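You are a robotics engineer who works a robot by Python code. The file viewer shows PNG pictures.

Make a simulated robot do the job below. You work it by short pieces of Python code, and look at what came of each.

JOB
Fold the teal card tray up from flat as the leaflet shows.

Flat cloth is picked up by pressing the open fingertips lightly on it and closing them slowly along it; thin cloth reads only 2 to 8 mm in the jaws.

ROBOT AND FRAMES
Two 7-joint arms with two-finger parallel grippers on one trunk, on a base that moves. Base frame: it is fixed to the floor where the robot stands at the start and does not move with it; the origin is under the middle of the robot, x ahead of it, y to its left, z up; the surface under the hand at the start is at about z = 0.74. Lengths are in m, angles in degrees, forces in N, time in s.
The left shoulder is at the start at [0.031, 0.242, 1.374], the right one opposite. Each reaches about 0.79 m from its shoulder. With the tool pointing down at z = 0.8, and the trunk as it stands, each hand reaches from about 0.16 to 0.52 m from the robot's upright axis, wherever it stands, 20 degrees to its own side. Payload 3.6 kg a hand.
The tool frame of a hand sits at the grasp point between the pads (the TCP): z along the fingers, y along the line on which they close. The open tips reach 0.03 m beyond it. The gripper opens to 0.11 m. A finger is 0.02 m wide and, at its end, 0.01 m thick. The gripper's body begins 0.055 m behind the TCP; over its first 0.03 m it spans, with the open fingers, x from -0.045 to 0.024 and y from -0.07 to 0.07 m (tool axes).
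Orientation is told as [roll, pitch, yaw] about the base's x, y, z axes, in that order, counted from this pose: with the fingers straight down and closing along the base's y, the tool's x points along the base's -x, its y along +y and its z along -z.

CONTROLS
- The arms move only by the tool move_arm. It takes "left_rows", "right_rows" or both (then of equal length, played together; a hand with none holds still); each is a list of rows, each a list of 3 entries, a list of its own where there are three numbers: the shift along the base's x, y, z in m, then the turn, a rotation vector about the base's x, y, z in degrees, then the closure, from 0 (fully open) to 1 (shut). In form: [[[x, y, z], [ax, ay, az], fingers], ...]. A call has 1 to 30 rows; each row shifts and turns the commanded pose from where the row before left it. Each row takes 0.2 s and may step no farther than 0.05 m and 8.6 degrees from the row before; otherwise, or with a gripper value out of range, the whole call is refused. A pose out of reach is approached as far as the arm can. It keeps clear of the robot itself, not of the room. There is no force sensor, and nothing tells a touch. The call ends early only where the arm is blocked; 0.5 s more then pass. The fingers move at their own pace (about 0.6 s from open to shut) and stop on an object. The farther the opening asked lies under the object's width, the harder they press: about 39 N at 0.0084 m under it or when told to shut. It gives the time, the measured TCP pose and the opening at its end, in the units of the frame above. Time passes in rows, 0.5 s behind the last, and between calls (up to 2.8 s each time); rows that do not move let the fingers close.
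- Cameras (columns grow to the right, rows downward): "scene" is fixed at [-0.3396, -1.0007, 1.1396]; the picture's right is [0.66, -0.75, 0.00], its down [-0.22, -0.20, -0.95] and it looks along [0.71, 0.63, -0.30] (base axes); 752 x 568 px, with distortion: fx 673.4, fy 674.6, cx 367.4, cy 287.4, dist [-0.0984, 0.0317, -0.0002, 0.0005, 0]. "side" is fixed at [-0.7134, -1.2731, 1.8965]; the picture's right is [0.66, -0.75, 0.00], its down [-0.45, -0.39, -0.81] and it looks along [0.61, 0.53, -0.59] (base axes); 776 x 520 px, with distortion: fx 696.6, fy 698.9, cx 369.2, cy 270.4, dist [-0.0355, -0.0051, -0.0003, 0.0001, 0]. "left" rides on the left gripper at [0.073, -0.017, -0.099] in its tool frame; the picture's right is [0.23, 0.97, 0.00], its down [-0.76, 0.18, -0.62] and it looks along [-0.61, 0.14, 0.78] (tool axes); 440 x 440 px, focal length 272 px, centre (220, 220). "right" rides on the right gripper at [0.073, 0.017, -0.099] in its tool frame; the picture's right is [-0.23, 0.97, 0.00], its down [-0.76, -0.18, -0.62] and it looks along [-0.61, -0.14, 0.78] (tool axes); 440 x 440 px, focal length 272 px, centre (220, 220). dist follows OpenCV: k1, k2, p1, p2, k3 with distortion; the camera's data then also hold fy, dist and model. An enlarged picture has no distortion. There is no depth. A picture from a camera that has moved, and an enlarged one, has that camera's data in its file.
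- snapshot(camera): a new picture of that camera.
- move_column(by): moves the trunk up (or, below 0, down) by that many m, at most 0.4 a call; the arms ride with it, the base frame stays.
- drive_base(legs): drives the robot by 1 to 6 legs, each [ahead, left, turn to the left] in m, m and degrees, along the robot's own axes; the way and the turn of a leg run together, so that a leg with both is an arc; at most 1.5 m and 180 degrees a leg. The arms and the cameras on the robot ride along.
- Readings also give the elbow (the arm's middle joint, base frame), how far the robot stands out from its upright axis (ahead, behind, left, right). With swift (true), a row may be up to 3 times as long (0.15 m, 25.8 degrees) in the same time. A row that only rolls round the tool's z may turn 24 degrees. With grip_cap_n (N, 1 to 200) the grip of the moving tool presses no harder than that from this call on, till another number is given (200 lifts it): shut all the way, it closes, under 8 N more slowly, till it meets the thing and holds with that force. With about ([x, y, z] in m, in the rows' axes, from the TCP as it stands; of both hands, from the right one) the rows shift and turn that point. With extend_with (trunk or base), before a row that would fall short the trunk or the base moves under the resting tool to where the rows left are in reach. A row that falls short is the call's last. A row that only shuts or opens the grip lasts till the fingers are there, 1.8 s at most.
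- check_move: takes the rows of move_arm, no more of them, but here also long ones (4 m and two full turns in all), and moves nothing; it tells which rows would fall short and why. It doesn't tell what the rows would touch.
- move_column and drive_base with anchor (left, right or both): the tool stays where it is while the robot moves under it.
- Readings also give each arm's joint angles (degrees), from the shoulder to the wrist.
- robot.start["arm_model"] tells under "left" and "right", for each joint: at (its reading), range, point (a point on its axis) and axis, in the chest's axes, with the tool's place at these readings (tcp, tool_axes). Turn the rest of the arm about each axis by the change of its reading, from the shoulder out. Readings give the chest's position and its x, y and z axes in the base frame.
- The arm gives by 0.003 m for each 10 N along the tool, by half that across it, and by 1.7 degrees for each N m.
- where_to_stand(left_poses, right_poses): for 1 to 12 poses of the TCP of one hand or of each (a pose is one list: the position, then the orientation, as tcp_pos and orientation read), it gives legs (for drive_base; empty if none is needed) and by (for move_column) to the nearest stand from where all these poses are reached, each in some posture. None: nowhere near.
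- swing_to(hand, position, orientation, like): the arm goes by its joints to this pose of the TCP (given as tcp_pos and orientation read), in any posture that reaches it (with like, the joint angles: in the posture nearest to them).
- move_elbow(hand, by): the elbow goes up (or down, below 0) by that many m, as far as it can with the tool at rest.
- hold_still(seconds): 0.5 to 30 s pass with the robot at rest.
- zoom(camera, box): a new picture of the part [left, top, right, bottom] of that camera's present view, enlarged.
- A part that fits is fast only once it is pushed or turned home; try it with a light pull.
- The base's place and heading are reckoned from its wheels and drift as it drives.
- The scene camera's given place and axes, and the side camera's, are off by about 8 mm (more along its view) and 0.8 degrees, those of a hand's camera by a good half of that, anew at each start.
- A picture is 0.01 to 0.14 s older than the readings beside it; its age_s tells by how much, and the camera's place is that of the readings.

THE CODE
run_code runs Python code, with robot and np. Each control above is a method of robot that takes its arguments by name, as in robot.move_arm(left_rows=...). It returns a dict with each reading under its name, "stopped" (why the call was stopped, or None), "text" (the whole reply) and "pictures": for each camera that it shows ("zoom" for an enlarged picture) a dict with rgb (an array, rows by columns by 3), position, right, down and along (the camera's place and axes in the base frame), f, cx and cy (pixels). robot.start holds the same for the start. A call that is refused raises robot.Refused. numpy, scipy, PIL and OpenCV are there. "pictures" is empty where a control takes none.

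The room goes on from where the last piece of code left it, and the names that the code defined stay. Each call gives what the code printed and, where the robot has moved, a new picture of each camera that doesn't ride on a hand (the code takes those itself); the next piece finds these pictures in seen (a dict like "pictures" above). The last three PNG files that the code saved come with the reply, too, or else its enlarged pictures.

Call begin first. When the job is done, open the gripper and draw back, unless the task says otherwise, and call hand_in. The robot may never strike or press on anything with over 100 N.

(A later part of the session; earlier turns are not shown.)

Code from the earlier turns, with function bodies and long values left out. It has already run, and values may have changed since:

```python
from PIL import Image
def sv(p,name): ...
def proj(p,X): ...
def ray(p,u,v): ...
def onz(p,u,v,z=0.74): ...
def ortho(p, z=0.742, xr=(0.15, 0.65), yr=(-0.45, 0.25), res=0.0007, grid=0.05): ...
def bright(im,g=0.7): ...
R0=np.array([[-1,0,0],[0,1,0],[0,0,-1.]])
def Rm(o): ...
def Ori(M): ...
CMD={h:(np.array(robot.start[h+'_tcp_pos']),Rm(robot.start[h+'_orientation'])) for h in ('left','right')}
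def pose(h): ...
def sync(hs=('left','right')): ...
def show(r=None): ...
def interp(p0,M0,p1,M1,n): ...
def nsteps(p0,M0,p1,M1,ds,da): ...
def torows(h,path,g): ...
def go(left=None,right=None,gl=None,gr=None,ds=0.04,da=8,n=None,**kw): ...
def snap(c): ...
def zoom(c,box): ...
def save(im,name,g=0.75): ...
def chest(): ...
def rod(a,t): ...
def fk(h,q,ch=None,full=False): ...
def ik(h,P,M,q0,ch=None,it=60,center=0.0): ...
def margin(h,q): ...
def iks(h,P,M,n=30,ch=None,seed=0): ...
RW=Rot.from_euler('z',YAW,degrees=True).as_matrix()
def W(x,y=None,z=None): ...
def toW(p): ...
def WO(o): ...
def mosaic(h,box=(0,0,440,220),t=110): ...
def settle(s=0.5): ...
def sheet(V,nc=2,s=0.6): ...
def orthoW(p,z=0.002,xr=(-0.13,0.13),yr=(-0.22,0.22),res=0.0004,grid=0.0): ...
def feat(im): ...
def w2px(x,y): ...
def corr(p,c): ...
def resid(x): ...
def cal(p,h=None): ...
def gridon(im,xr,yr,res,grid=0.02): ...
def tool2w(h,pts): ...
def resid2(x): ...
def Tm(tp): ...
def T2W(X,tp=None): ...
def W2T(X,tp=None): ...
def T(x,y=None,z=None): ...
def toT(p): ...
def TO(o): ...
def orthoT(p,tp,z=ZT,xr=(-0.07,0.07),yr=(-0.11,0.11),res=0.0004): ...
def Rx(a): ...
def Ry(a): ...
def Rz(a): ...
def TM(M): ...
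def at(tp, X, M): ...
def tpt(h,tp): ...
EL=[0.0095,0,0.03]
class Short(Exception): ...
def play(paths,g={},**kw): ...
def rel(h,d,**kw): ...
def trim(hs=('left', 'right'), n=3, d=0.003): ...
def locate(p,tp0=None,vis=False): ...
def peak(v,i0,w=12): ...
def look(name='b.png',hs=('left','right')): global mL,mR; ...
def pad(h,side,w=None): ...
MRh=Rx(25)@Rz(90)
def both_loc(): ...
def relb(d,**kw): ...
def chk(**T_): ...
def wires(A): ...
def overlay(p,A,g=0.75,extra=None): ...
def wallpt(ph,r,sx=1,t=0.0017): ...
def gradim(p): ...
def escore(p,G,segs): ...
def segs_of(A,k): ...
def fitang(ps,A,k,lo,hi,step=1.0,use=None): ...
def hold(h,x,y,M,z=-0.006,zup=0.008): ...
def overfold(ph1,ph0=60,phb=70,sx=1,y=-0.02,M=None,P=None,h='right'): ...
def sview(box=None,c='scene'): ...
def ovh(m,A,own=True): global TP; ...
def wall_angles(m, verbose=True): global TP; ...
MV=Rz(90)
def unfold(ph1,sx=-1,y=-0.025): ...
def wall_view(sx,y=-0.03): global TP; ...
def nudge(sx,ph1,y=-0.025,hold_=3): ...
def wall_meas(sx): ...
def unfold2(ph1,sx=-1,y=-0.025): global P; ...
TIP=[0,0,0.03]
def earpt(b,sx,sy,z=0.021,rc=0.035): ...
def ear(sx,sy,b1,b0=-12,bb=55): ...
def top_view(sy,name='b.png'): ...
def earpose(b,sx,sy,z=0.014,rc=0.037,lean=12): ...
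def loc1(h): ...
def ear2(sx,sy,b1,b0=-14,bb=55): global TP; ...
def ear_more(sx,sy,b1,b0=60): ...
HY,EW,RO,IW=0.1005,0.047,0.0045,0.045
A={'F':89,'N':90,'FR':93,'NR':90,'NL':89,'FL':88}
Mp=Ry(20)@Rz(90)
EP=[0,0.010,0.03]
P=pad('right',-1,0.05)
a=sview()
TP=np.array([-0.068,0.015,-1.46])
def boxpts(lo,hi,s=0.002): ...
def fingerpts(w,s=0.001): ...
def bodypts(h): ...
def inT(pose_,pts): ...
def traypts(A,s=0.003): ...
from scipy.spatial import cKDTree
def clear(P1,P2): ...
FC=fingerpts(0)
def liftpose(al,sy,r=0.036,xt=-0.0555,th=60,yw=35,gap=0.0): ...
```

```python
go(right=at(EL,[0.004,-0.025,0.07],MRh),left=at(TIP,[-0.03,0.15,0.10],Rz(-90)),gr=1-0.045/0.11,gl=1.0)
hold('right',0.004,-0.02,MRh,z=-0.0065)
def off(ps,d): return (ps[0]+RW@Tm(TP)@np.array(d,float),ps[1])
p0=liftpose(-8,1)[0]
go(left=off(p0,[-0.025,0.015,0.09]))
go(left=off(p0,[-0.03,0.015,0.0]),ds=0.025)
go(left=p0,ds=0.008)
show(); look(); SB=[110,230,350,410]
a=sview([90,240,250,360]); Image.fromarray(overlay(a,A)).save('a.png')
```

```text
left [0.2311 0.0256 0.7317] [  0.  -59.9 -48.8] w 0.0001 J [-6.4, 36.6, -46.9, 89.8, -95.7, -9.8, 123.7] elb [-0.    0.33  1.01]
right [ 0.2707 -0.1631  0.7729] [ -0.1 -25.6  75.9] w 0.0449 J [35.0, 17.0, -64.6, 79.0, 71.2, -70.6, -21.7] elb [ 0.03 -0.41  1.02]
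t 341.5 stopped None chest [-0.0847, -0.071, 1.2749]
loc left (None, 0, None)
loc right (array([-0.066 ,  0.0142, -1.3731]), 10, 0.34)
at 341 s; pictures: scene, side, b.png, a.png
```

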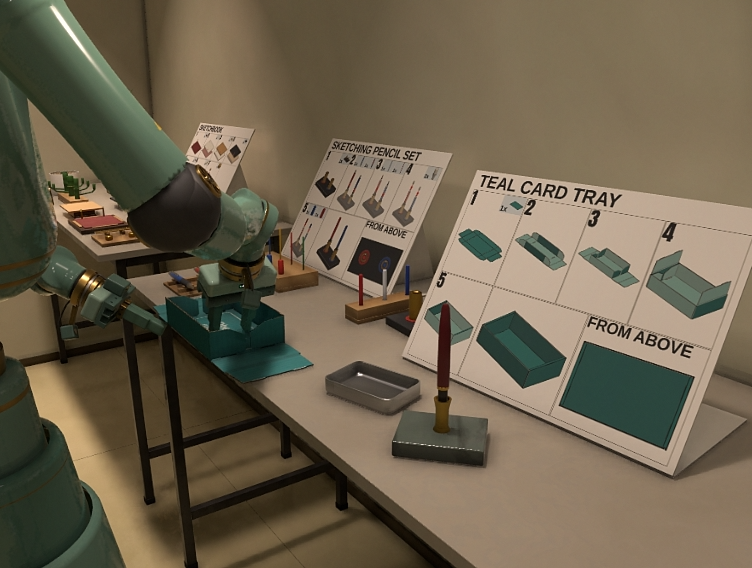

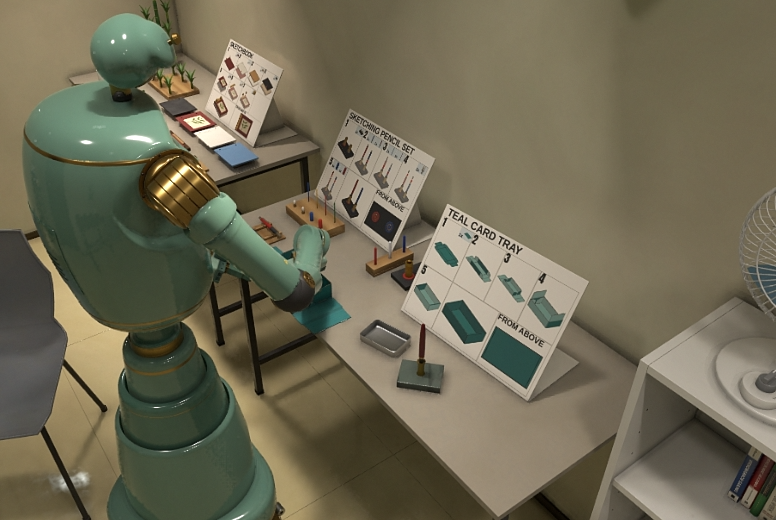

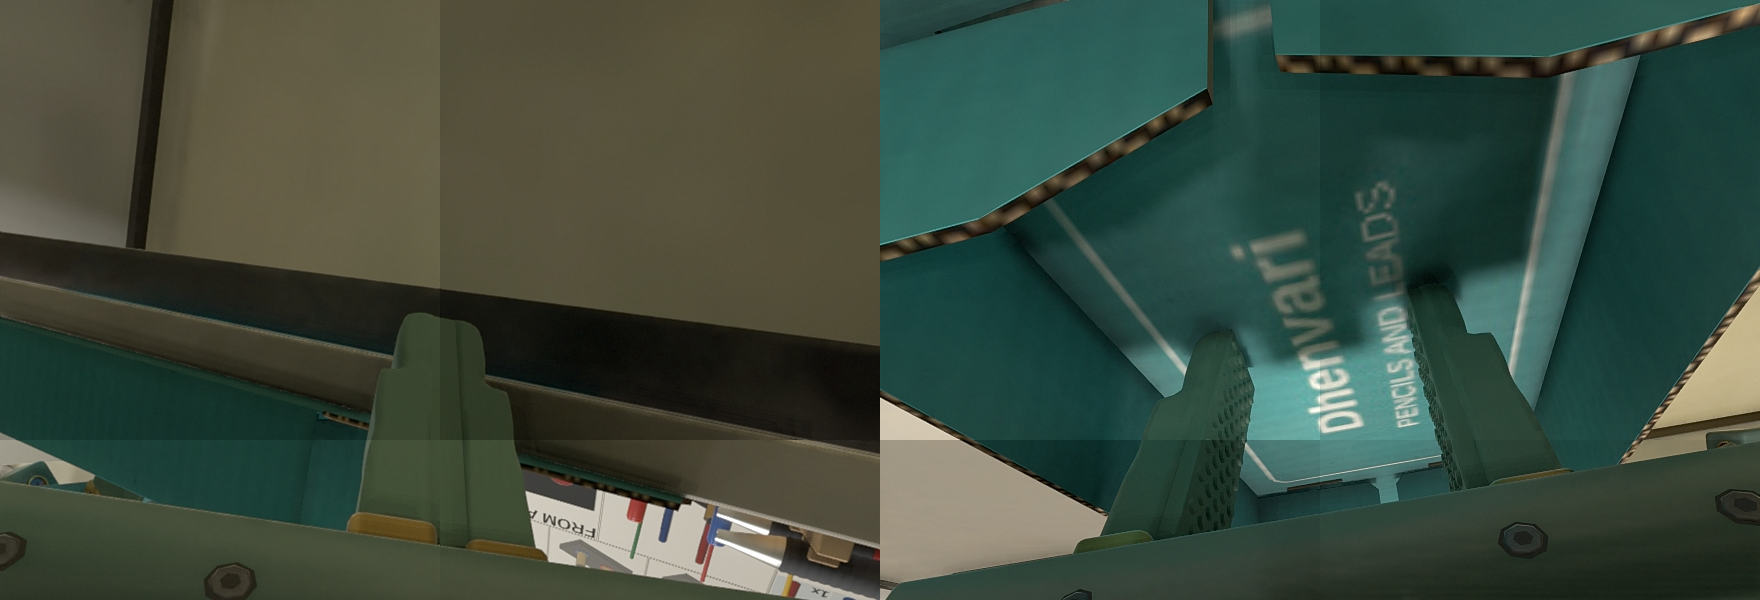

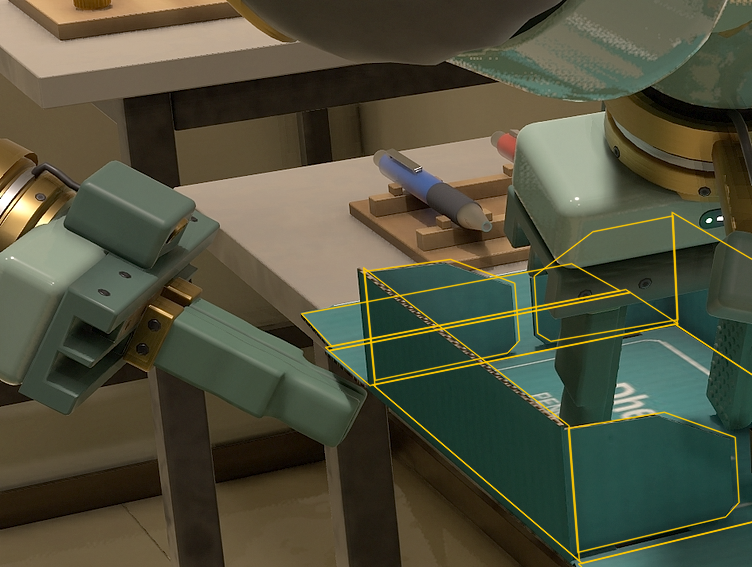

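```python
def xt_of(al): return float(np.interp(al,[25,55],[-0.0555,-0.047]))
def lp(al,sy): return liftpose(al,sy,xt=xt_of(al))[0]
play({'left':[lp(al,1) for al in range(-5,51,3)]}); print(np.round((pose('left')[0]-CMD['left'][0])@RW*1000,1)); show()
look(); a=sview([120,230,280,350]); A['L']=fitang([a],A,'L',0,90,use=['Li']); print(A); Image.fromarray(overlay(a,A)).save('a.png')
```

```text
[0.2 0.2 0.5]
left [0.2369 0.0257 0.7741] [ -0.1 -59.8 -48.8] w 0.0001 J [-3.7, 44.0, -51.8, 100.4, -58.0, -15.4, 94.5] elb [0.02 0.36 1.04]
right [ 0.2709 -0.1631  0.7729] [ -0.1 -25.6  75.8] w 0.0449 J [35.0, 17.0, -64.5, 79.0, 71.2, -70.6, -21.5] elb [ 0.03 -0.41  1.02]
t 345.5 stopped None chest [-0.0846, -0.0709, 1.2748]
loc left (None, 0, None)
loc right (array([-0.0659,  0.0143, -1.4706]), 10, 0.34)
{'F': 89, 'N': 90, 'FR': 93, 'NR': 90, 'NL': 89, 'FL': 88, 'L': np.float64(48.0)}
at 346 s; pictures: scene, side, b.png, a.png
```

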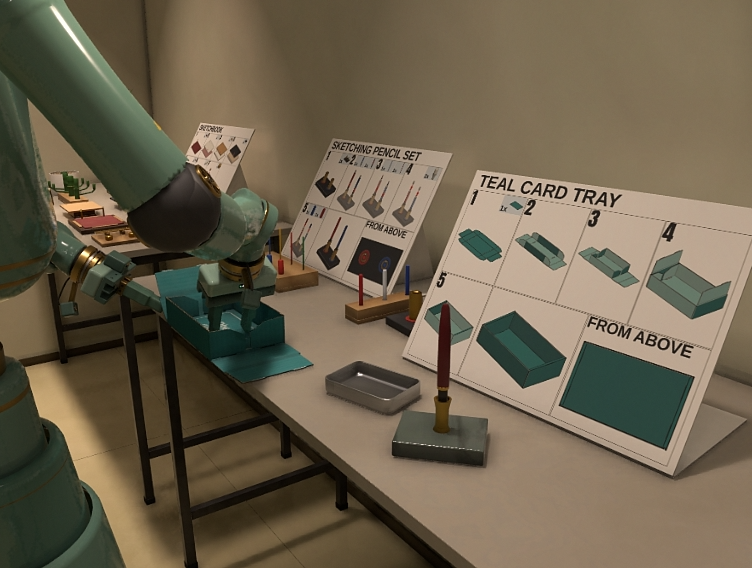

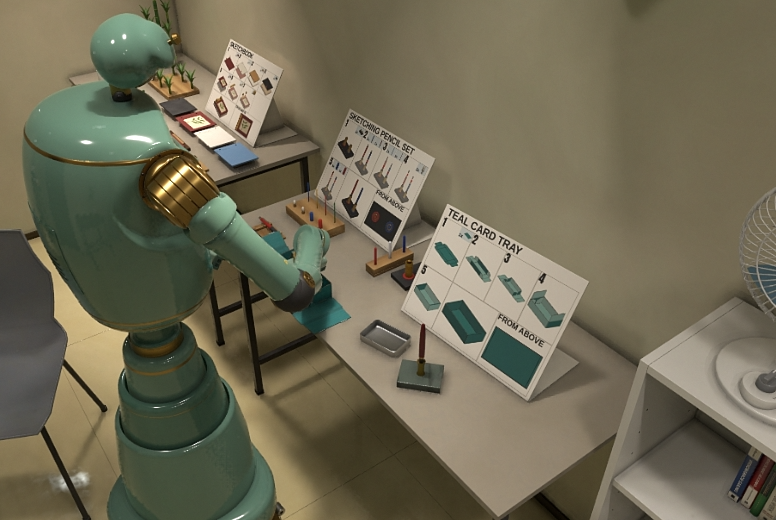

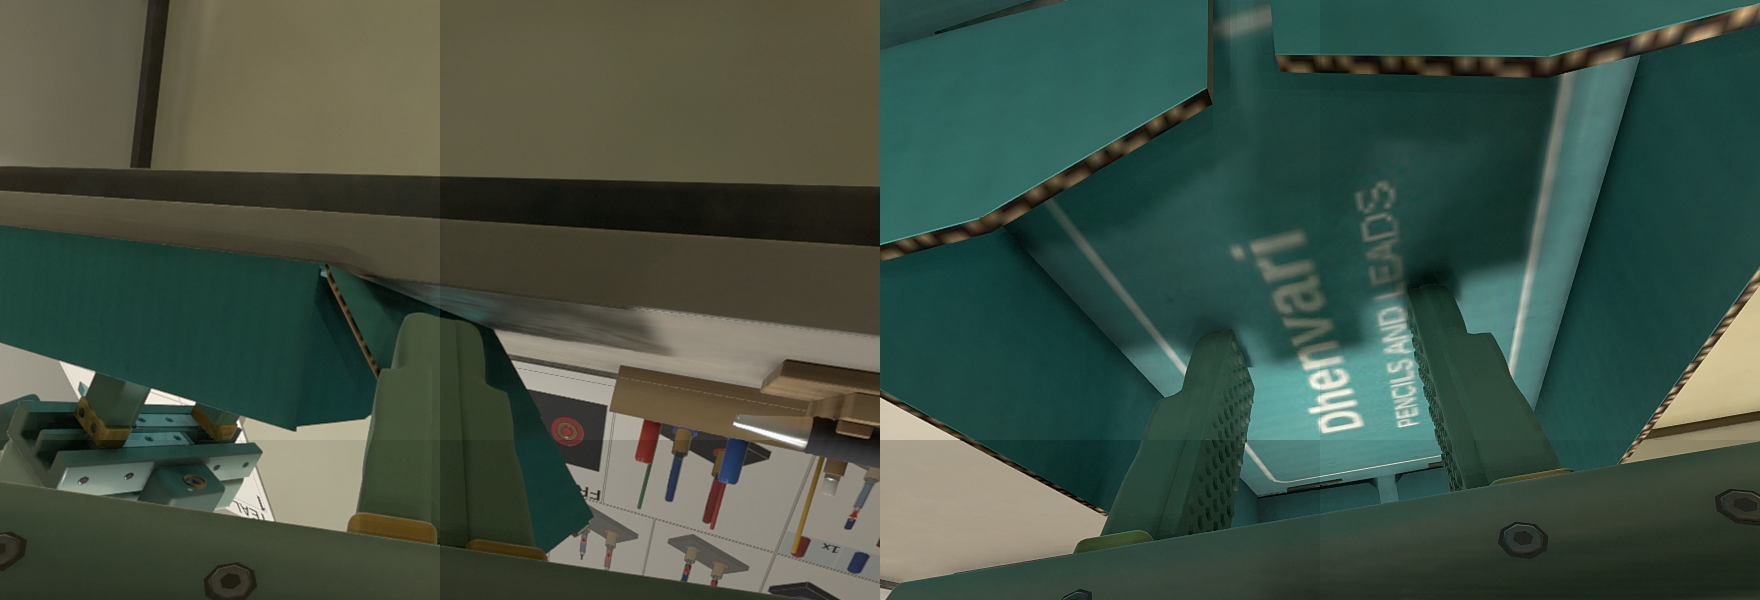

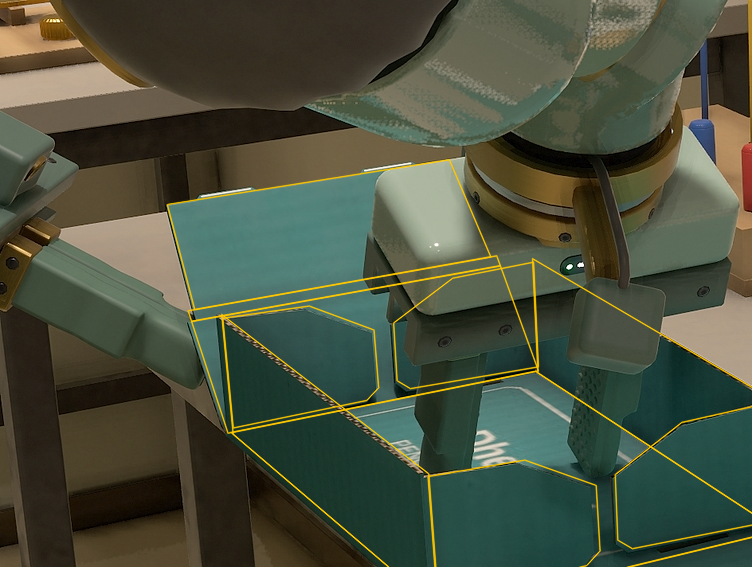

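```python
play({'left':[lp(al,1) for al in list(range(53,90,3))+[90,90]]}); print(np.round((pose('left')[0]-CMD['left'][0])@RW*1000,1))
LB=[120,230,280,350]
a=sview(LB); A['L']=fitang([a],A,'L',60,100,use=['Li']); print(A['L']); Image.fromarray(overlay(a,A)).save('c.png'); look()
```

```text
[0.9 1.6 0.4]
87.0
loc left (None, 0, None)
loc right (array([-0.0659,  0.0143, -1.4736]), 10, 0.34)
at 349 s; pictures: scene, side, c.png, b.png
```

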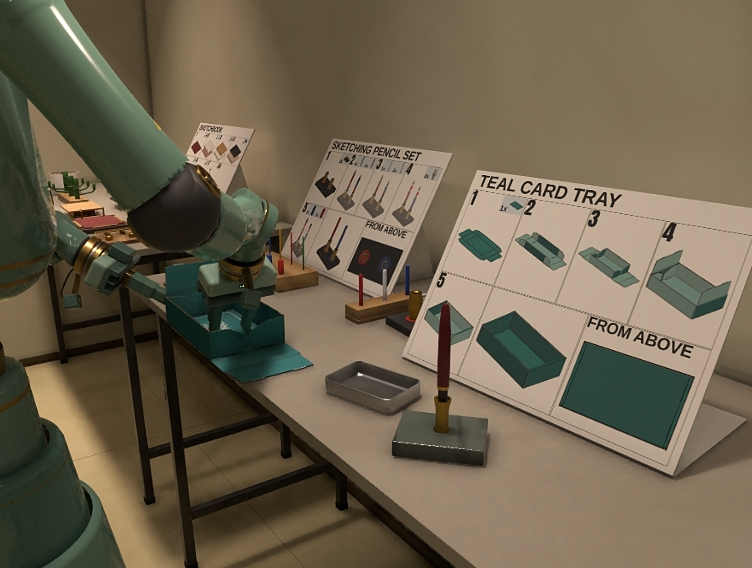

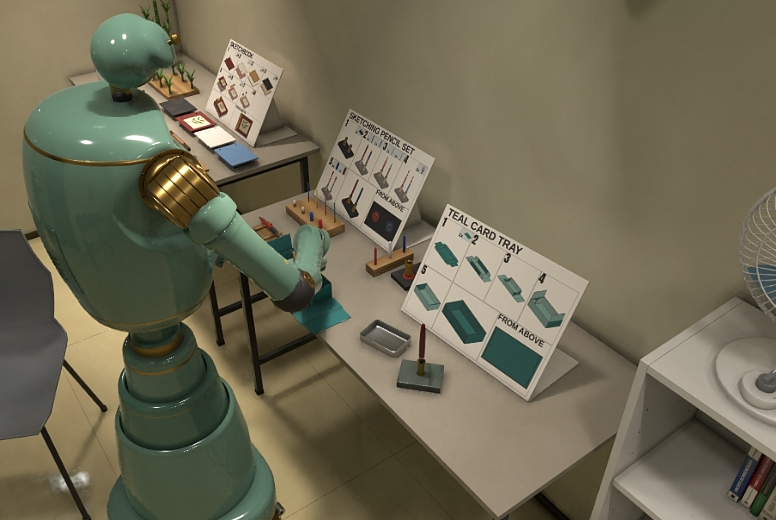

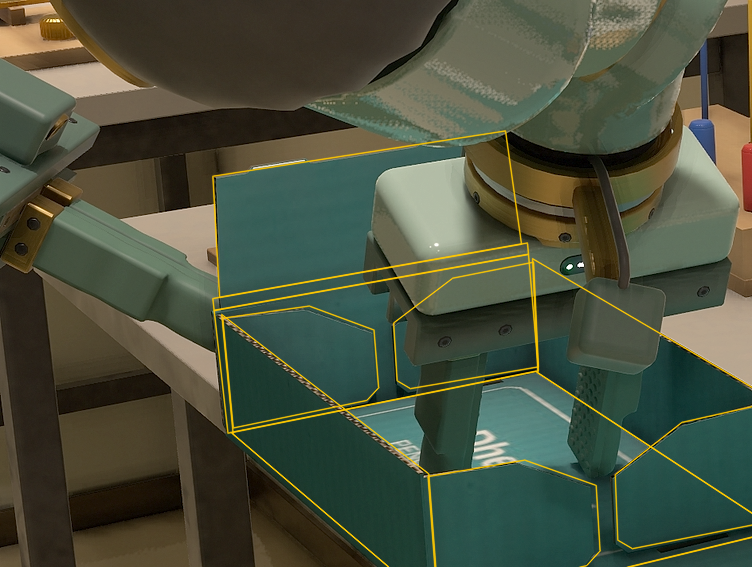

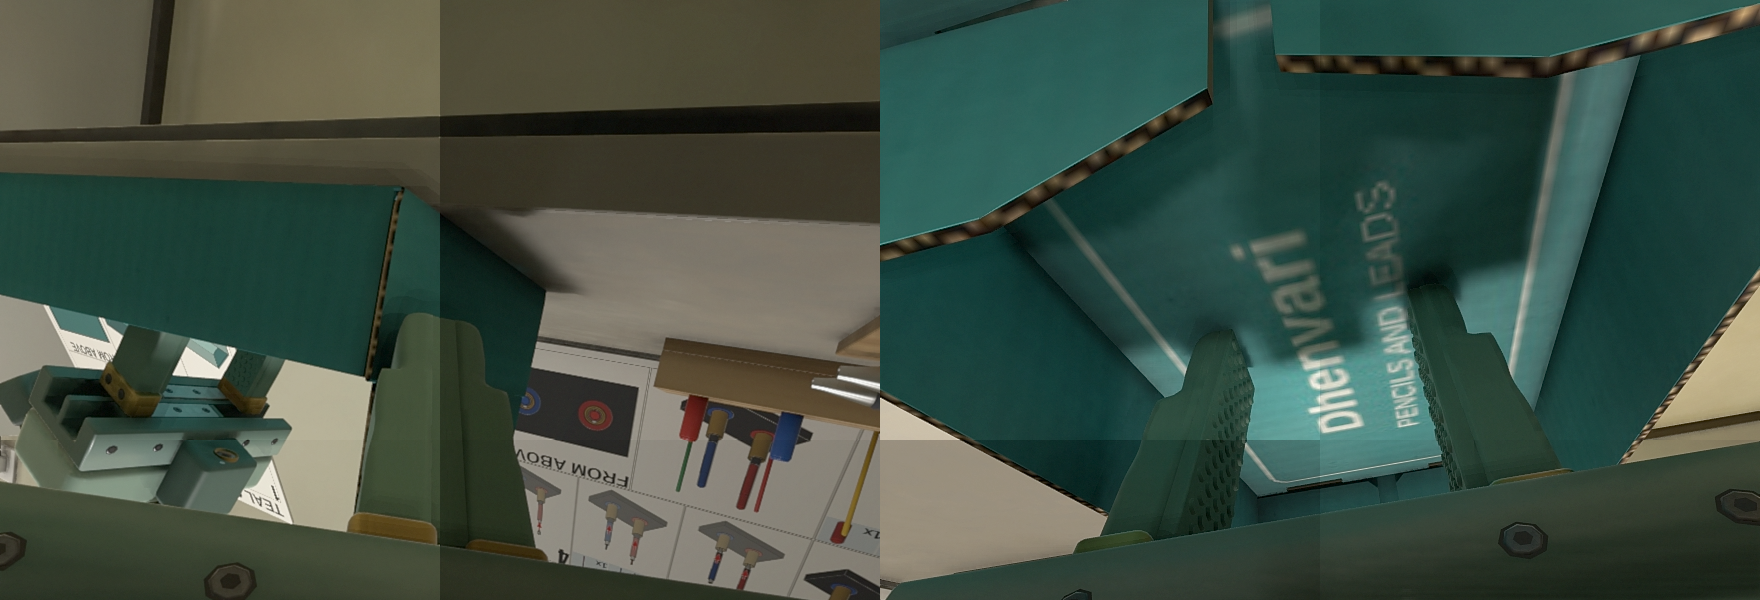

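```python
settle(2)
play({'left':[liftpose(al,1,xt=-0.047)[0] for al in range(86,39,-5)]})
rel('left',[-0.03,0.025,0.005],ds=0.015)
a=sview(LB); A['L']=fitang([a],A,'L',30,100,use=['Li']); print(A['L']); Image.fromarray(overlay(a,A)).save('a.png')
rel('left',[-0.01,0.02,0.09],ds=0.03); show()
# clearances for the holding hand with the end walls up
for tilt,yh in ((25,0.0),(15,0.02),(12,0.03),(10,0.04)):
    ps=at(EL,[0.004,yh,0.0017],Rx(-tilt)@Rz(-90)); B=inT(ps,bodypts('left'))
    print(tilt,yh,[clear(B,np.vstack(list(traypts(dict(A,L=l)).values()))) for l in (A['L'],70)], 'ymin',B[:,1].min().round(3))
```

```text
63.0
left [0.2102 0.0798 0.8649] [ -0.1 -59.8 -48.7] w 0.0001 J [-15.2, 63.1, -45.0, 123.5, -47.4, -23.1, 93.7] elb [0.01 0.43 1.12]
right [ 0.2709 -0.163   0.7729] [ -0.1 -25.6  75.8] w 0.0449 J [35.0, 17.1, -64.5, 79.1, 71.2, -70.6, -21.5] elb [ 0.03 -0.41  1.02]
t 355.5 stopped None chest [-0.0845, -0.0709, 1.2745]
25 0.0 [0.0031, 0.0008] ymin -0.011
15 0.02 [0.0071, 0.0007] ymin -0.009
12 0.03 [0.0079, 0.0051] ymin -0.005
10 0.04 [0.0124, 0.0095] ymin 0.002
at 355 s; pictures: scene, side, a.png
```

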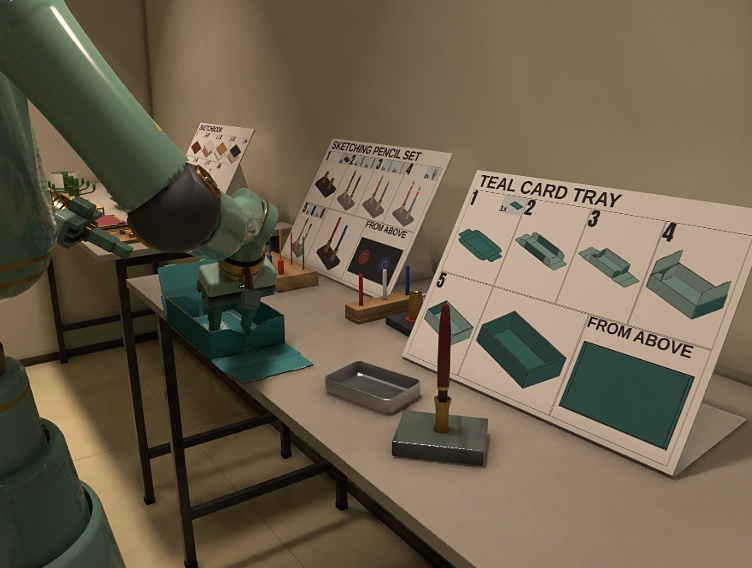

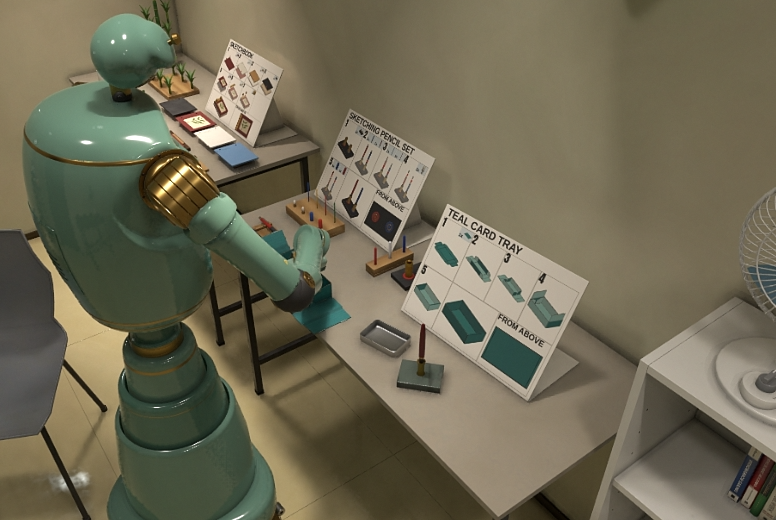

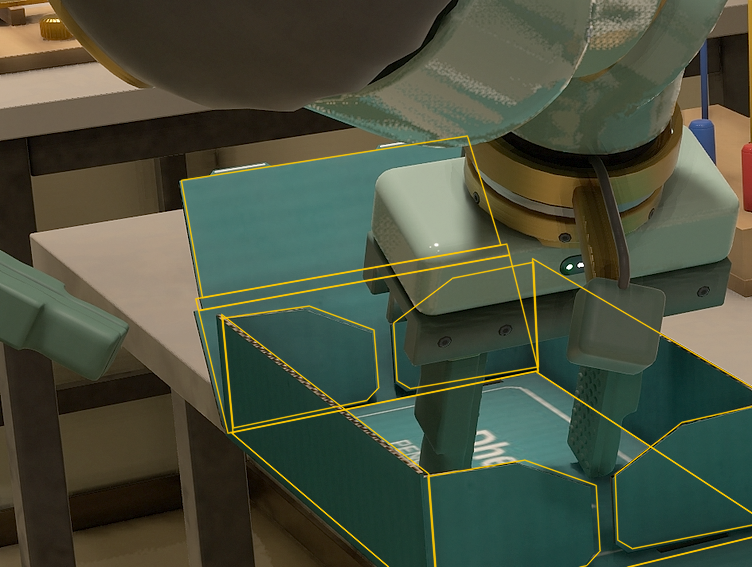

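```python
rel('right',[0,0,0.015],ds=0.007); rel('right',[0,0,0.07],ds=0.03)
go(right=at(EL,[-0.03,-0.17,0.10],MRh),gr=1.0)
MLv=Rx(-6)@Rz(-90)
go(left=at(EL,[-0.06,0.15,0.15],MLv),gl=1-0.045/0.11); show()
go(left=at(EL,[0.004,0.0,0.11],MLv))
trim(['left','right'],n=2)
look(hs=('left',))
go(left=at(EL,[0.004,-0.005,0.03],MLv),ds=0.025)
hold('left',0.004,-0.005,MLv,z=-0.006); print(tpt('left',EL))
p0=liftpose(-8,-1)[0]
go(right=off(p0,[-0.025,-0.015,0.09]))
go(right=off(p0,[-0.03,-0.015,0.0]),ds=0.025)
go(right=p0,ds=0.008)
show(); look()
a=sview(); Image.fromarray(overlay(a,A)).save('a.png')
```

```text
left [0.2499 0.0172 0.922 ] [   0.    -5.9 -103.7] w 0.0449 J [70.2, 47.2, -96.2, 123.7, 89.5, -88.2, 14.5] elb [0.24 0.32 1.17]
right [ 0.1995 -0.2987  0.8714] [ -0.2 -24.9  76. ] w 0.0 J [31.7, 48.2, -57.0, 112.7, 85.7, -78.8, -16.5] elb [-0.05 -0.55  1.08]
t 361.6 stopped None chest [-0.0837, -0.0707, 1.2753]
trim left [1.  0.7 0.8] [0.6 0.4 0.3] [ 0.1  -0.02  0.26]
trim right [-1.7  1.3  0.1] [0.4 0.4 0.7] [-0.14 -0.13 -0.11]
loc left (array([-0.0672,  0.0146, -1.8406]), 11, 0.08)
[ 0.0027268  -0.00406896  0.00228243]
left [ 0.272  -0.1496  0.773 ] [   0.    -5.8 -104.3] w 0.0449 J [56.6, 9.3, -96.4, 73.1, 78.8, -75.0, 1.2] elb [0.23 0.13 1.08]
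right [ 0.1584 -0.2633  0.7308] [ -0.2 -59.8  21. ] w 0.0 J [-15.3, 23.7, -31.9, 90.3, 11.4, -1.3, -1.5] elb [-0.22 -0.4   0.99]
t 374.3 stopped None chest [-0.0851, -0.0717, 1.276]
loc left (array([-0.0664,  0.0141, -1.7771]), 11, 0.15)
loc right (None, 0, None)
at 374 s; pictures: scene, side, b.png, a.png
```

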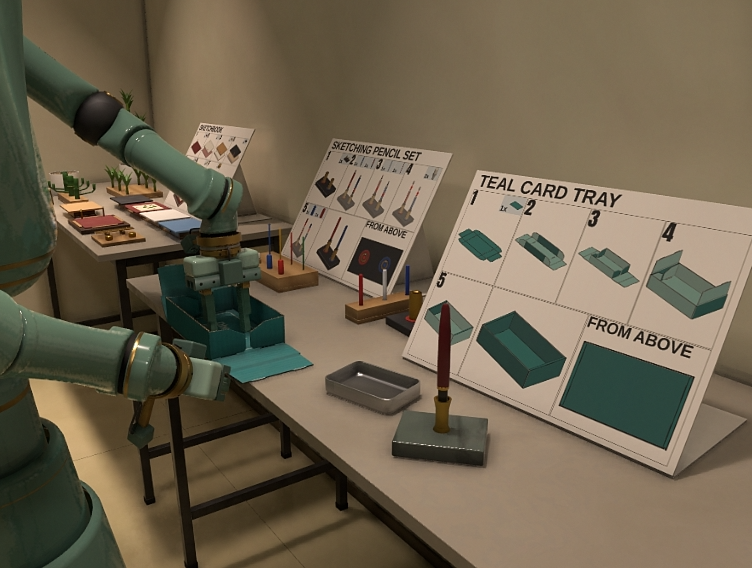

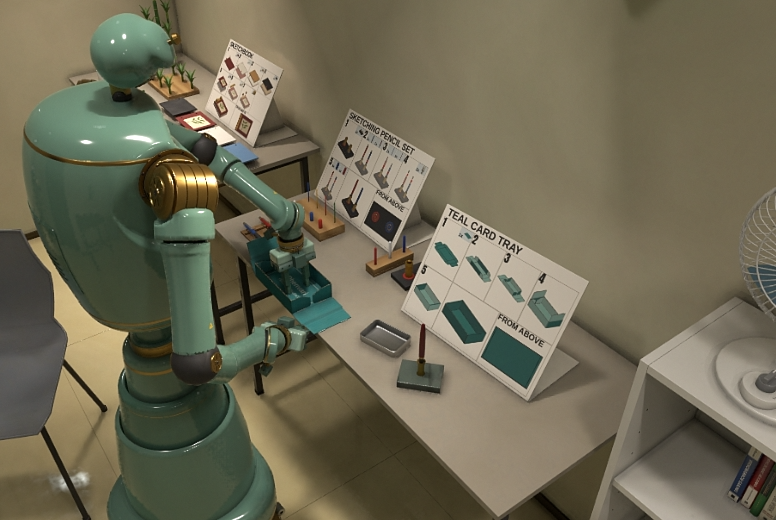

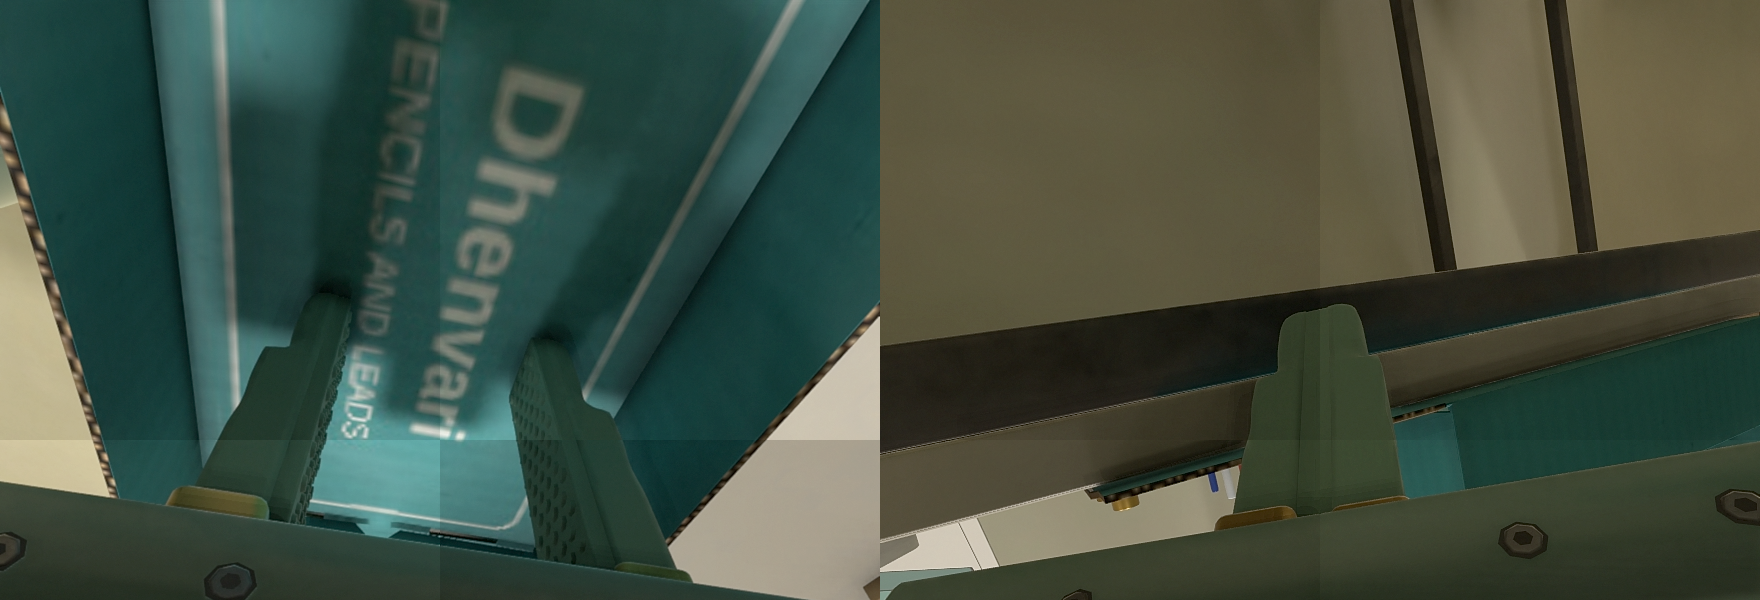

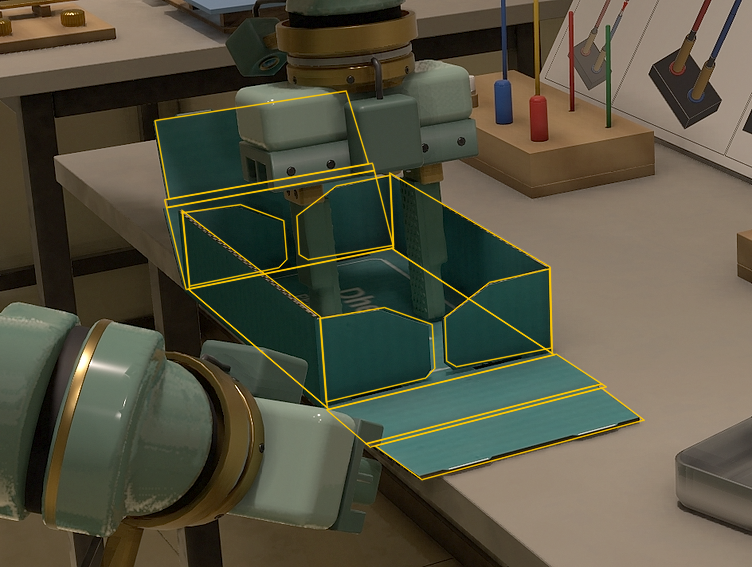

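```python
play({'right':[lp(al,-1) for al in range(-5,51,3)]}); print(np.round((pose('right')[0]-CMD['right'][0])@RW*1000,1)); show()
look(); a=sview(); A['R']=fitang([a],A,'R',0,90,use=['Ri']); print(A); Image.fromarray(overlay(a,A)).save('a.png')
```

```text
[ 1.4 -0.1 -1.7]
left [ 0.2723 -0.1498  0.773 ] [ 1.000e-01 -5.800e+00 -1.041e+02] w 0.0449 J [56.6, 9.3, -96.4, 73.0, 78.8, -75.0, 1.2] elb [0.23 0.13 1.08]
right [ 0.1652 -0.2677  0.7719] [ -0.2 -59.8  21.1] w 0.0 J [-18.1, 26.2, -29.3, 101.0, 13.8, -9.9, 1.3] elb [-0.23 -0.41  1.  ]
t 378.3 stopped None chest [-0.0851, -0.0718, 1.276]
loc left (array([-0.0661,  0.0139, -1.7145]), 12, 0.14)
loc right (None, 0, None)
{'F': 89, 'N': 90, 'FR': 93, 'NR': 90, 'NL': 89, 'FL': 88, 'L': np.float64(63.0), 'R': np.float64(43.0)}
at 378 s; pictures: scene, side, b.png, a.png
```

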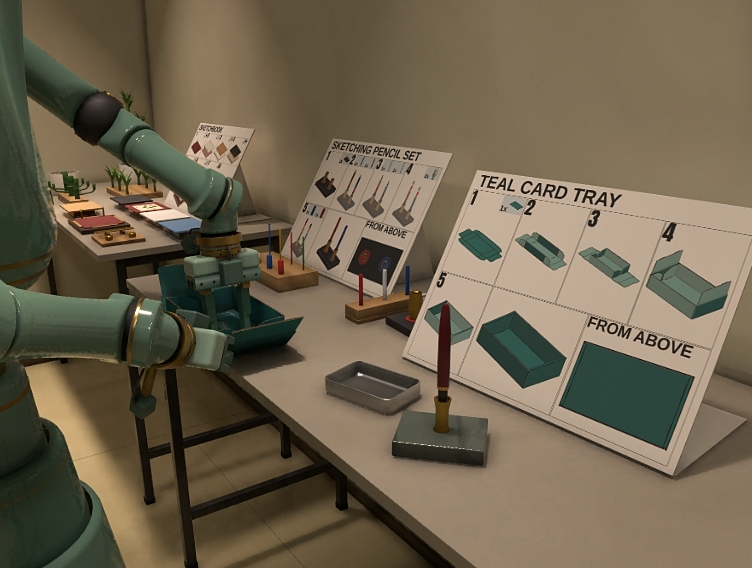

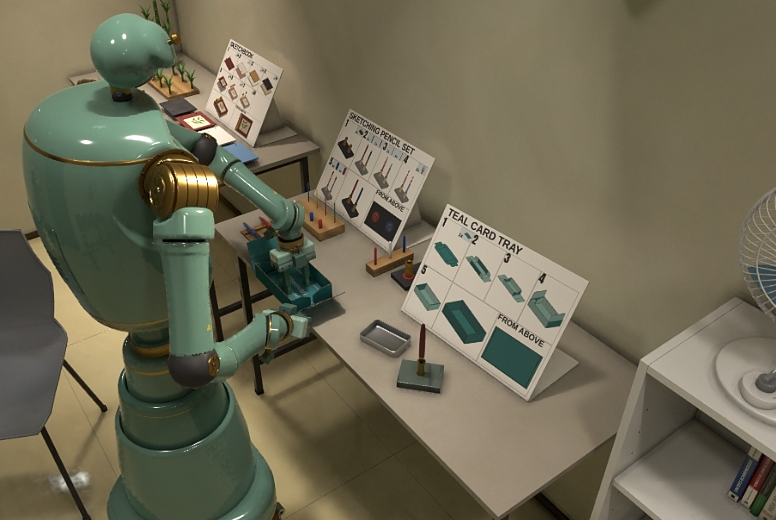

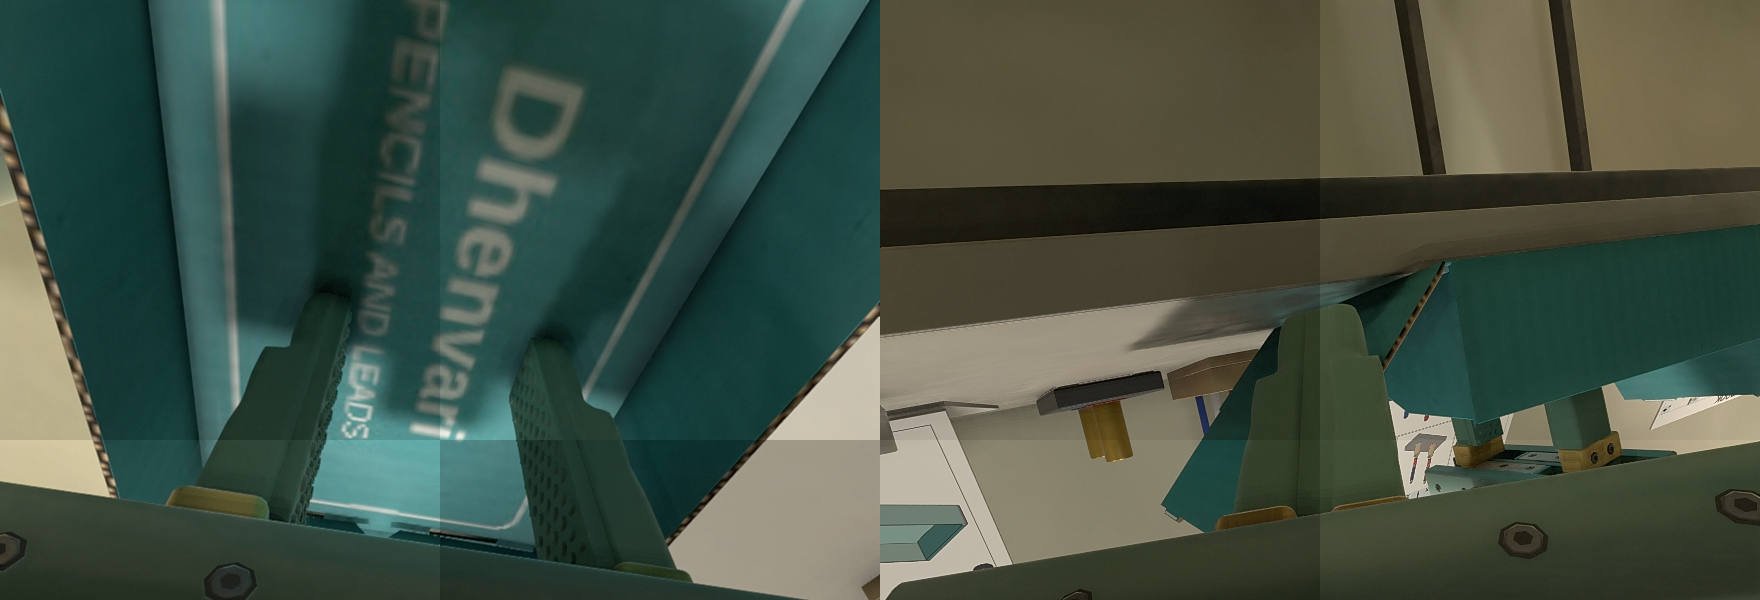

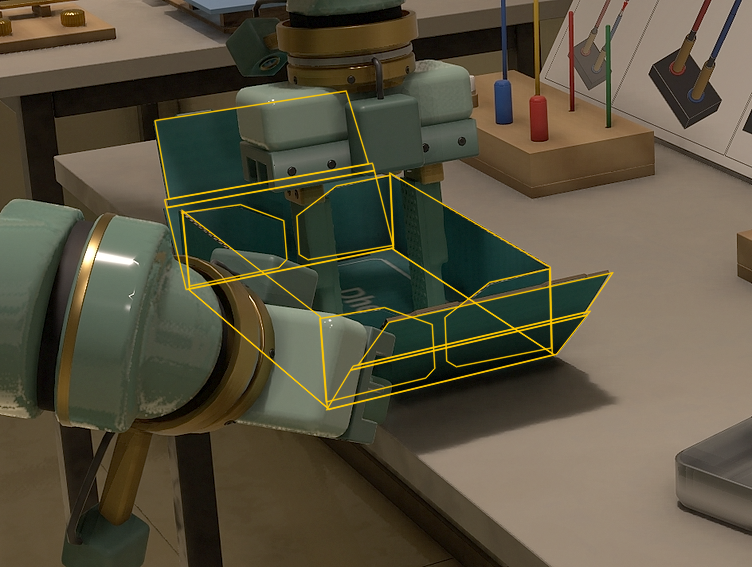

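```python
play({'right':[lp(al,-1) for al in list(range(53,90,3))+[90,90]]}); print(np.round((pose('right')[0]-CMD['right'][0])@RW*1000,1))
a=sview(); A['R']=fitang([a],A,'R',60,100,use=['Ri']); print(A['R']); Image.fromarray(overlay(a,A)).save('c.png'); look()
```

```text
[ 0.6  0.3 -0.9]
88.0
loc left (array([-0.066 ,  0.0139, -1.7013]), 10, 0.14)
loc right (None, 0, None)
at 382 s; pictures: scene, side, c.png, b.png
```

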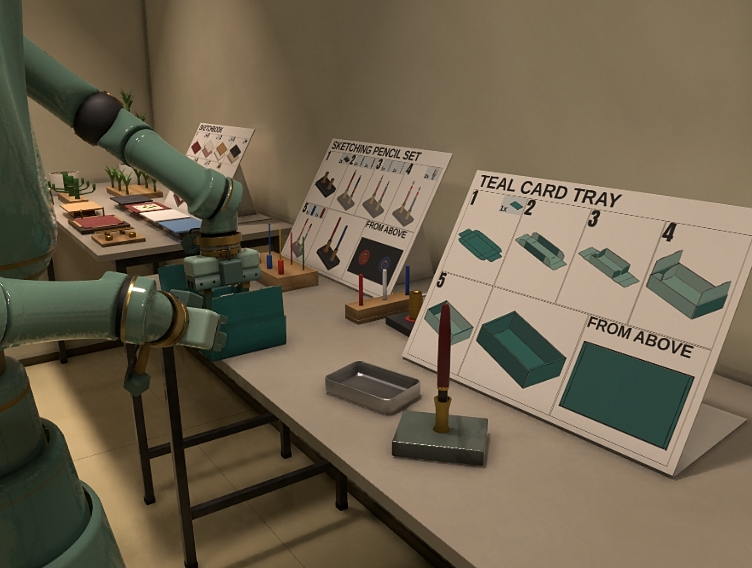

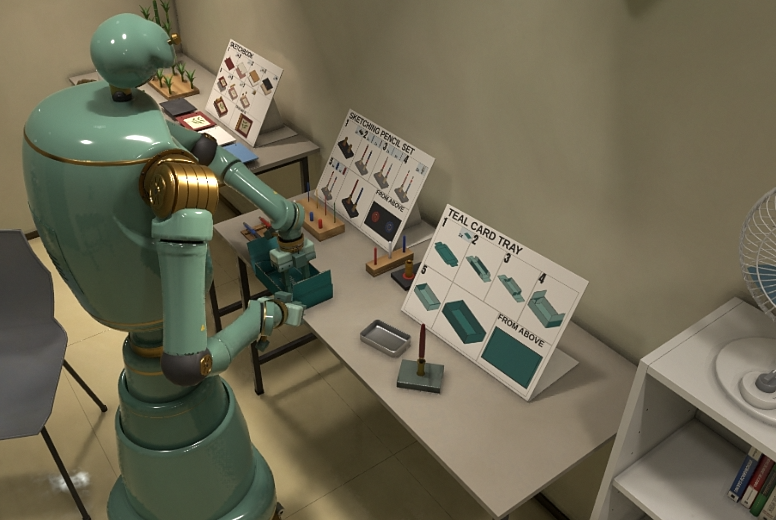

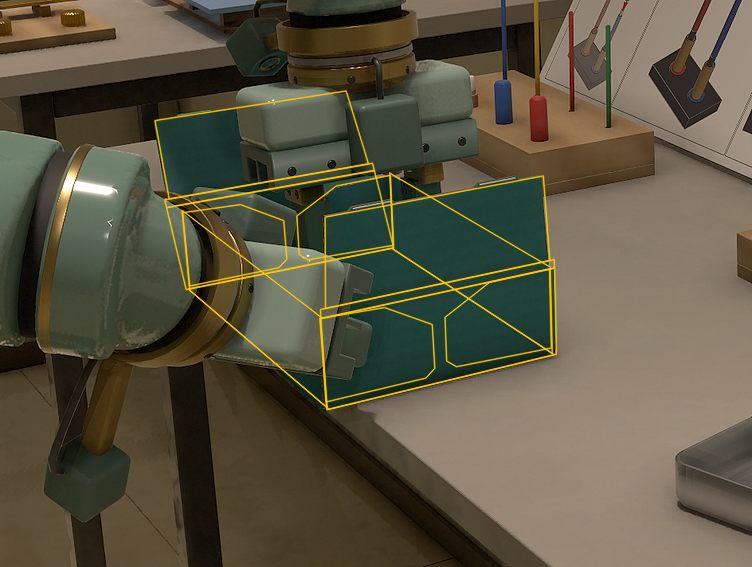

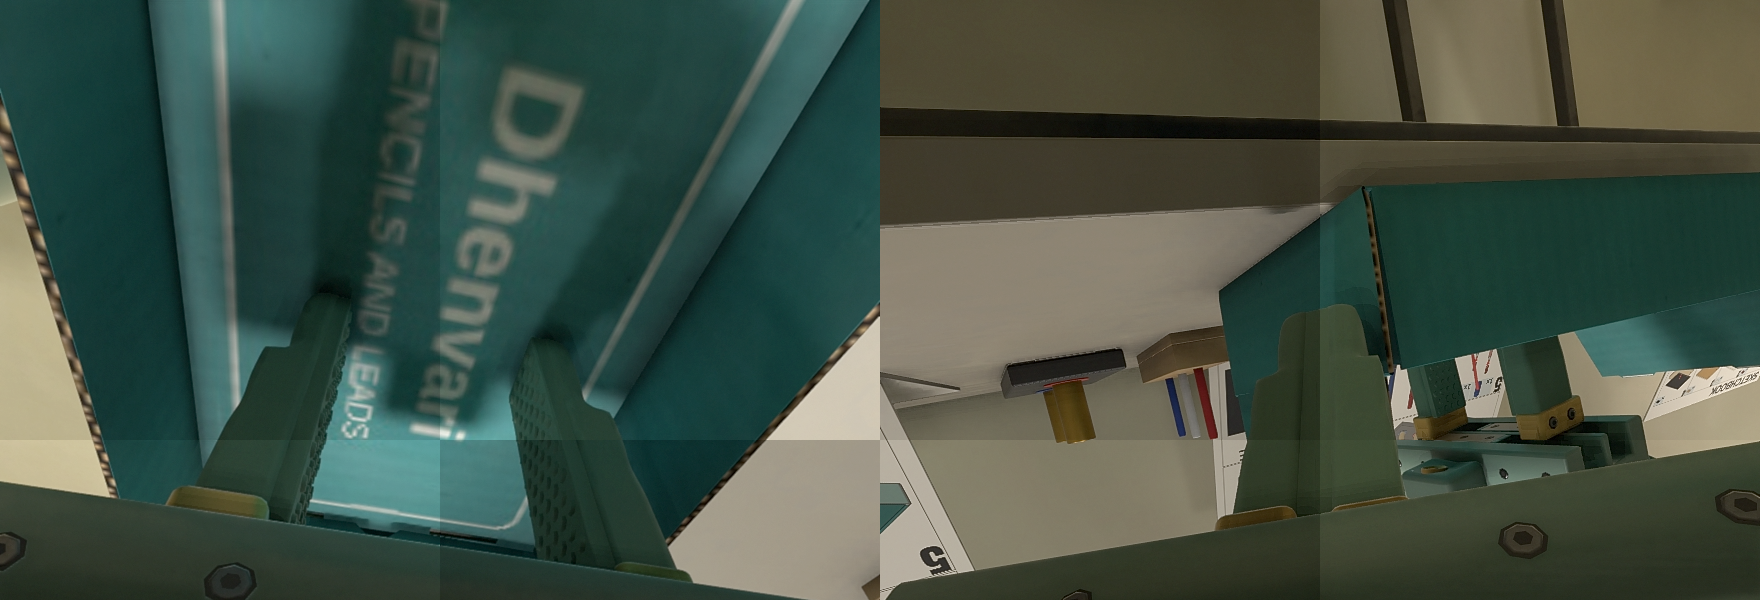

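```python
play({'right':[lp(92.5,-1)]*2}); settle(2)
play({'right':[liftpose(al,-1,xt=-0.047)[0] for al in range(86,39,-5)]})
rel('right',[-0.03,-0.025,0.005],ds=0.015); rel('right',[-0.01,-0.02,0.10],ds=0.03)
def chain(al,ps,r,t=0.0017):
    u=lambda a:np.array([np.cos(np.radians(a)),np.sin(np.radians(a))])
    return np.array([HY,0.0017])+EW*u(al)+RO*u(al+ps/2)+r*u(al+ps)+t*u(al+ps-90)
def rollpose(sy,al,ps,g,tau,rp=0.028,x=0.0,dY=0.0,dz=0.0):
    M=Rx(-sy*tau)           # yaw 0: tool y is tray y; outer finger lower
    if al+ps<180-tau: q=chain(al,ps,rp+0.010); tp=[0,-sy*(g/2+0.010),0.03]
    else: q=chain(al,ps,rp); tp=[0,-sy*g/2,0.03]
    return at(tp,[x,sy*(q[0]+dY),q[1]+dz],M)
def outer_tip(ps_,sy,g):
    q=inT(ps_,np.array([[0,sy*g/2,0.03]]))[0]; return sy*q[1],q[2]
MLw=Rx(-9)@Rz(-90); HP=at(EL,[0.004,0.035,0.0017],MLw); HB=np.vstack([inT(HP,bodypts('left')),inT(HP,fingerpts(0.045,0.002))])
print('holder-tray',clear(inT(HP,bodypts('left')),np.vstack(list(traypts(A).values()))))
for al,ps,g,tau in ((52,0,.05,12),(75,10,.05,12),(90,25,.05,12),(90,60,.05,12),(90,78,.05,12),(90,100,.05,12),(90,100,.036,12),(90,130,.03,10),(90,160,.018,3),(90,178,.009,0)):
    p_=rollpose(-1,al,ps,g,tau); B=np.vstack([inT(p_,bodypts('right')),inT(p_,fingerpts(g,0.002))])
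    print(al,ps,g,'outer tip',np.round(outer_tip(p_,-1,g),4),'to holder',clear(B,HB),'tray to holder',clear(traypts(dict(A,R=al,Rr=ps/2,Ri=ps/2))['Ri'],HB))
go(right=off(rollpose(-1,52,0,.05,12),[0,-0.01,0.06]),gr=1-0.05/0.11); show()
a=sview(); A['R']=fitang([a],A,'R',30,100,use=['Ri']); print(A['R']); Image.fromarray(overlay(a,A)).save('a.png')
```

```text
holder-tray 0.0136
52 0 0.05 outer tip [0.2156 0.0587] to holder 0.1437 tray to holder 0.1396
75 10 0.05 outer tip [0.1771 0.0768] to holder 0.1112 tray to holder 0.1124
90 25 0.05 outer tip [0.1437 0.0758] to holder 0.0804 tray to holder 0.0759
90 60 0.05 outer tip [0.1249 0.0606] to holder 0.0569 tray to holder 0.0596
90 78 0.05 outer tip [0.1195 0.0493] to holder 0.0478 tray to holder 0.0617
90 100 0.05 outer tip [0.1181 0.038 ] to holder 0.0442 tray to holder 0.0727
90 100 0.036 outer tip [0.1044 0.0409] to holder 0.0377 tray to holder 0.0727
90 130 0.03 outer tip [0.1034 0.0287] to holder 0.0338 tray to holder 0.0794
90 160 0.018 outer tip [0.1029 0.0228] to holder 0.0254 tray to holder 0.0964
90 178 0.009 outer tip [0.1023 0.0209] to holder 0.0239 tray to holder 0.1042
left [ 0.2737 -0.1508  0.7714] [   0.2   -5.8 -104.2] w 0.0449 J [56.7, 9.4, -96.4, 73.3, 78.8, -75.1, 1.3] elb [0.23 0.13 1.08]
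right [ 0.2226 -0.3405  0.8914] [ 11.9   0.  -14. ] w 0.0497 J [17.8, 24.9, -22.9, 110.2, 88.1, -131.2, 82.7] elb [-0.06 -0.45  1.  ]
t 391.3 stopped None chest [-0.0855, -0.0711, 1.2755]
62.0
at 391 s; pictures: scene, side, a.png
```

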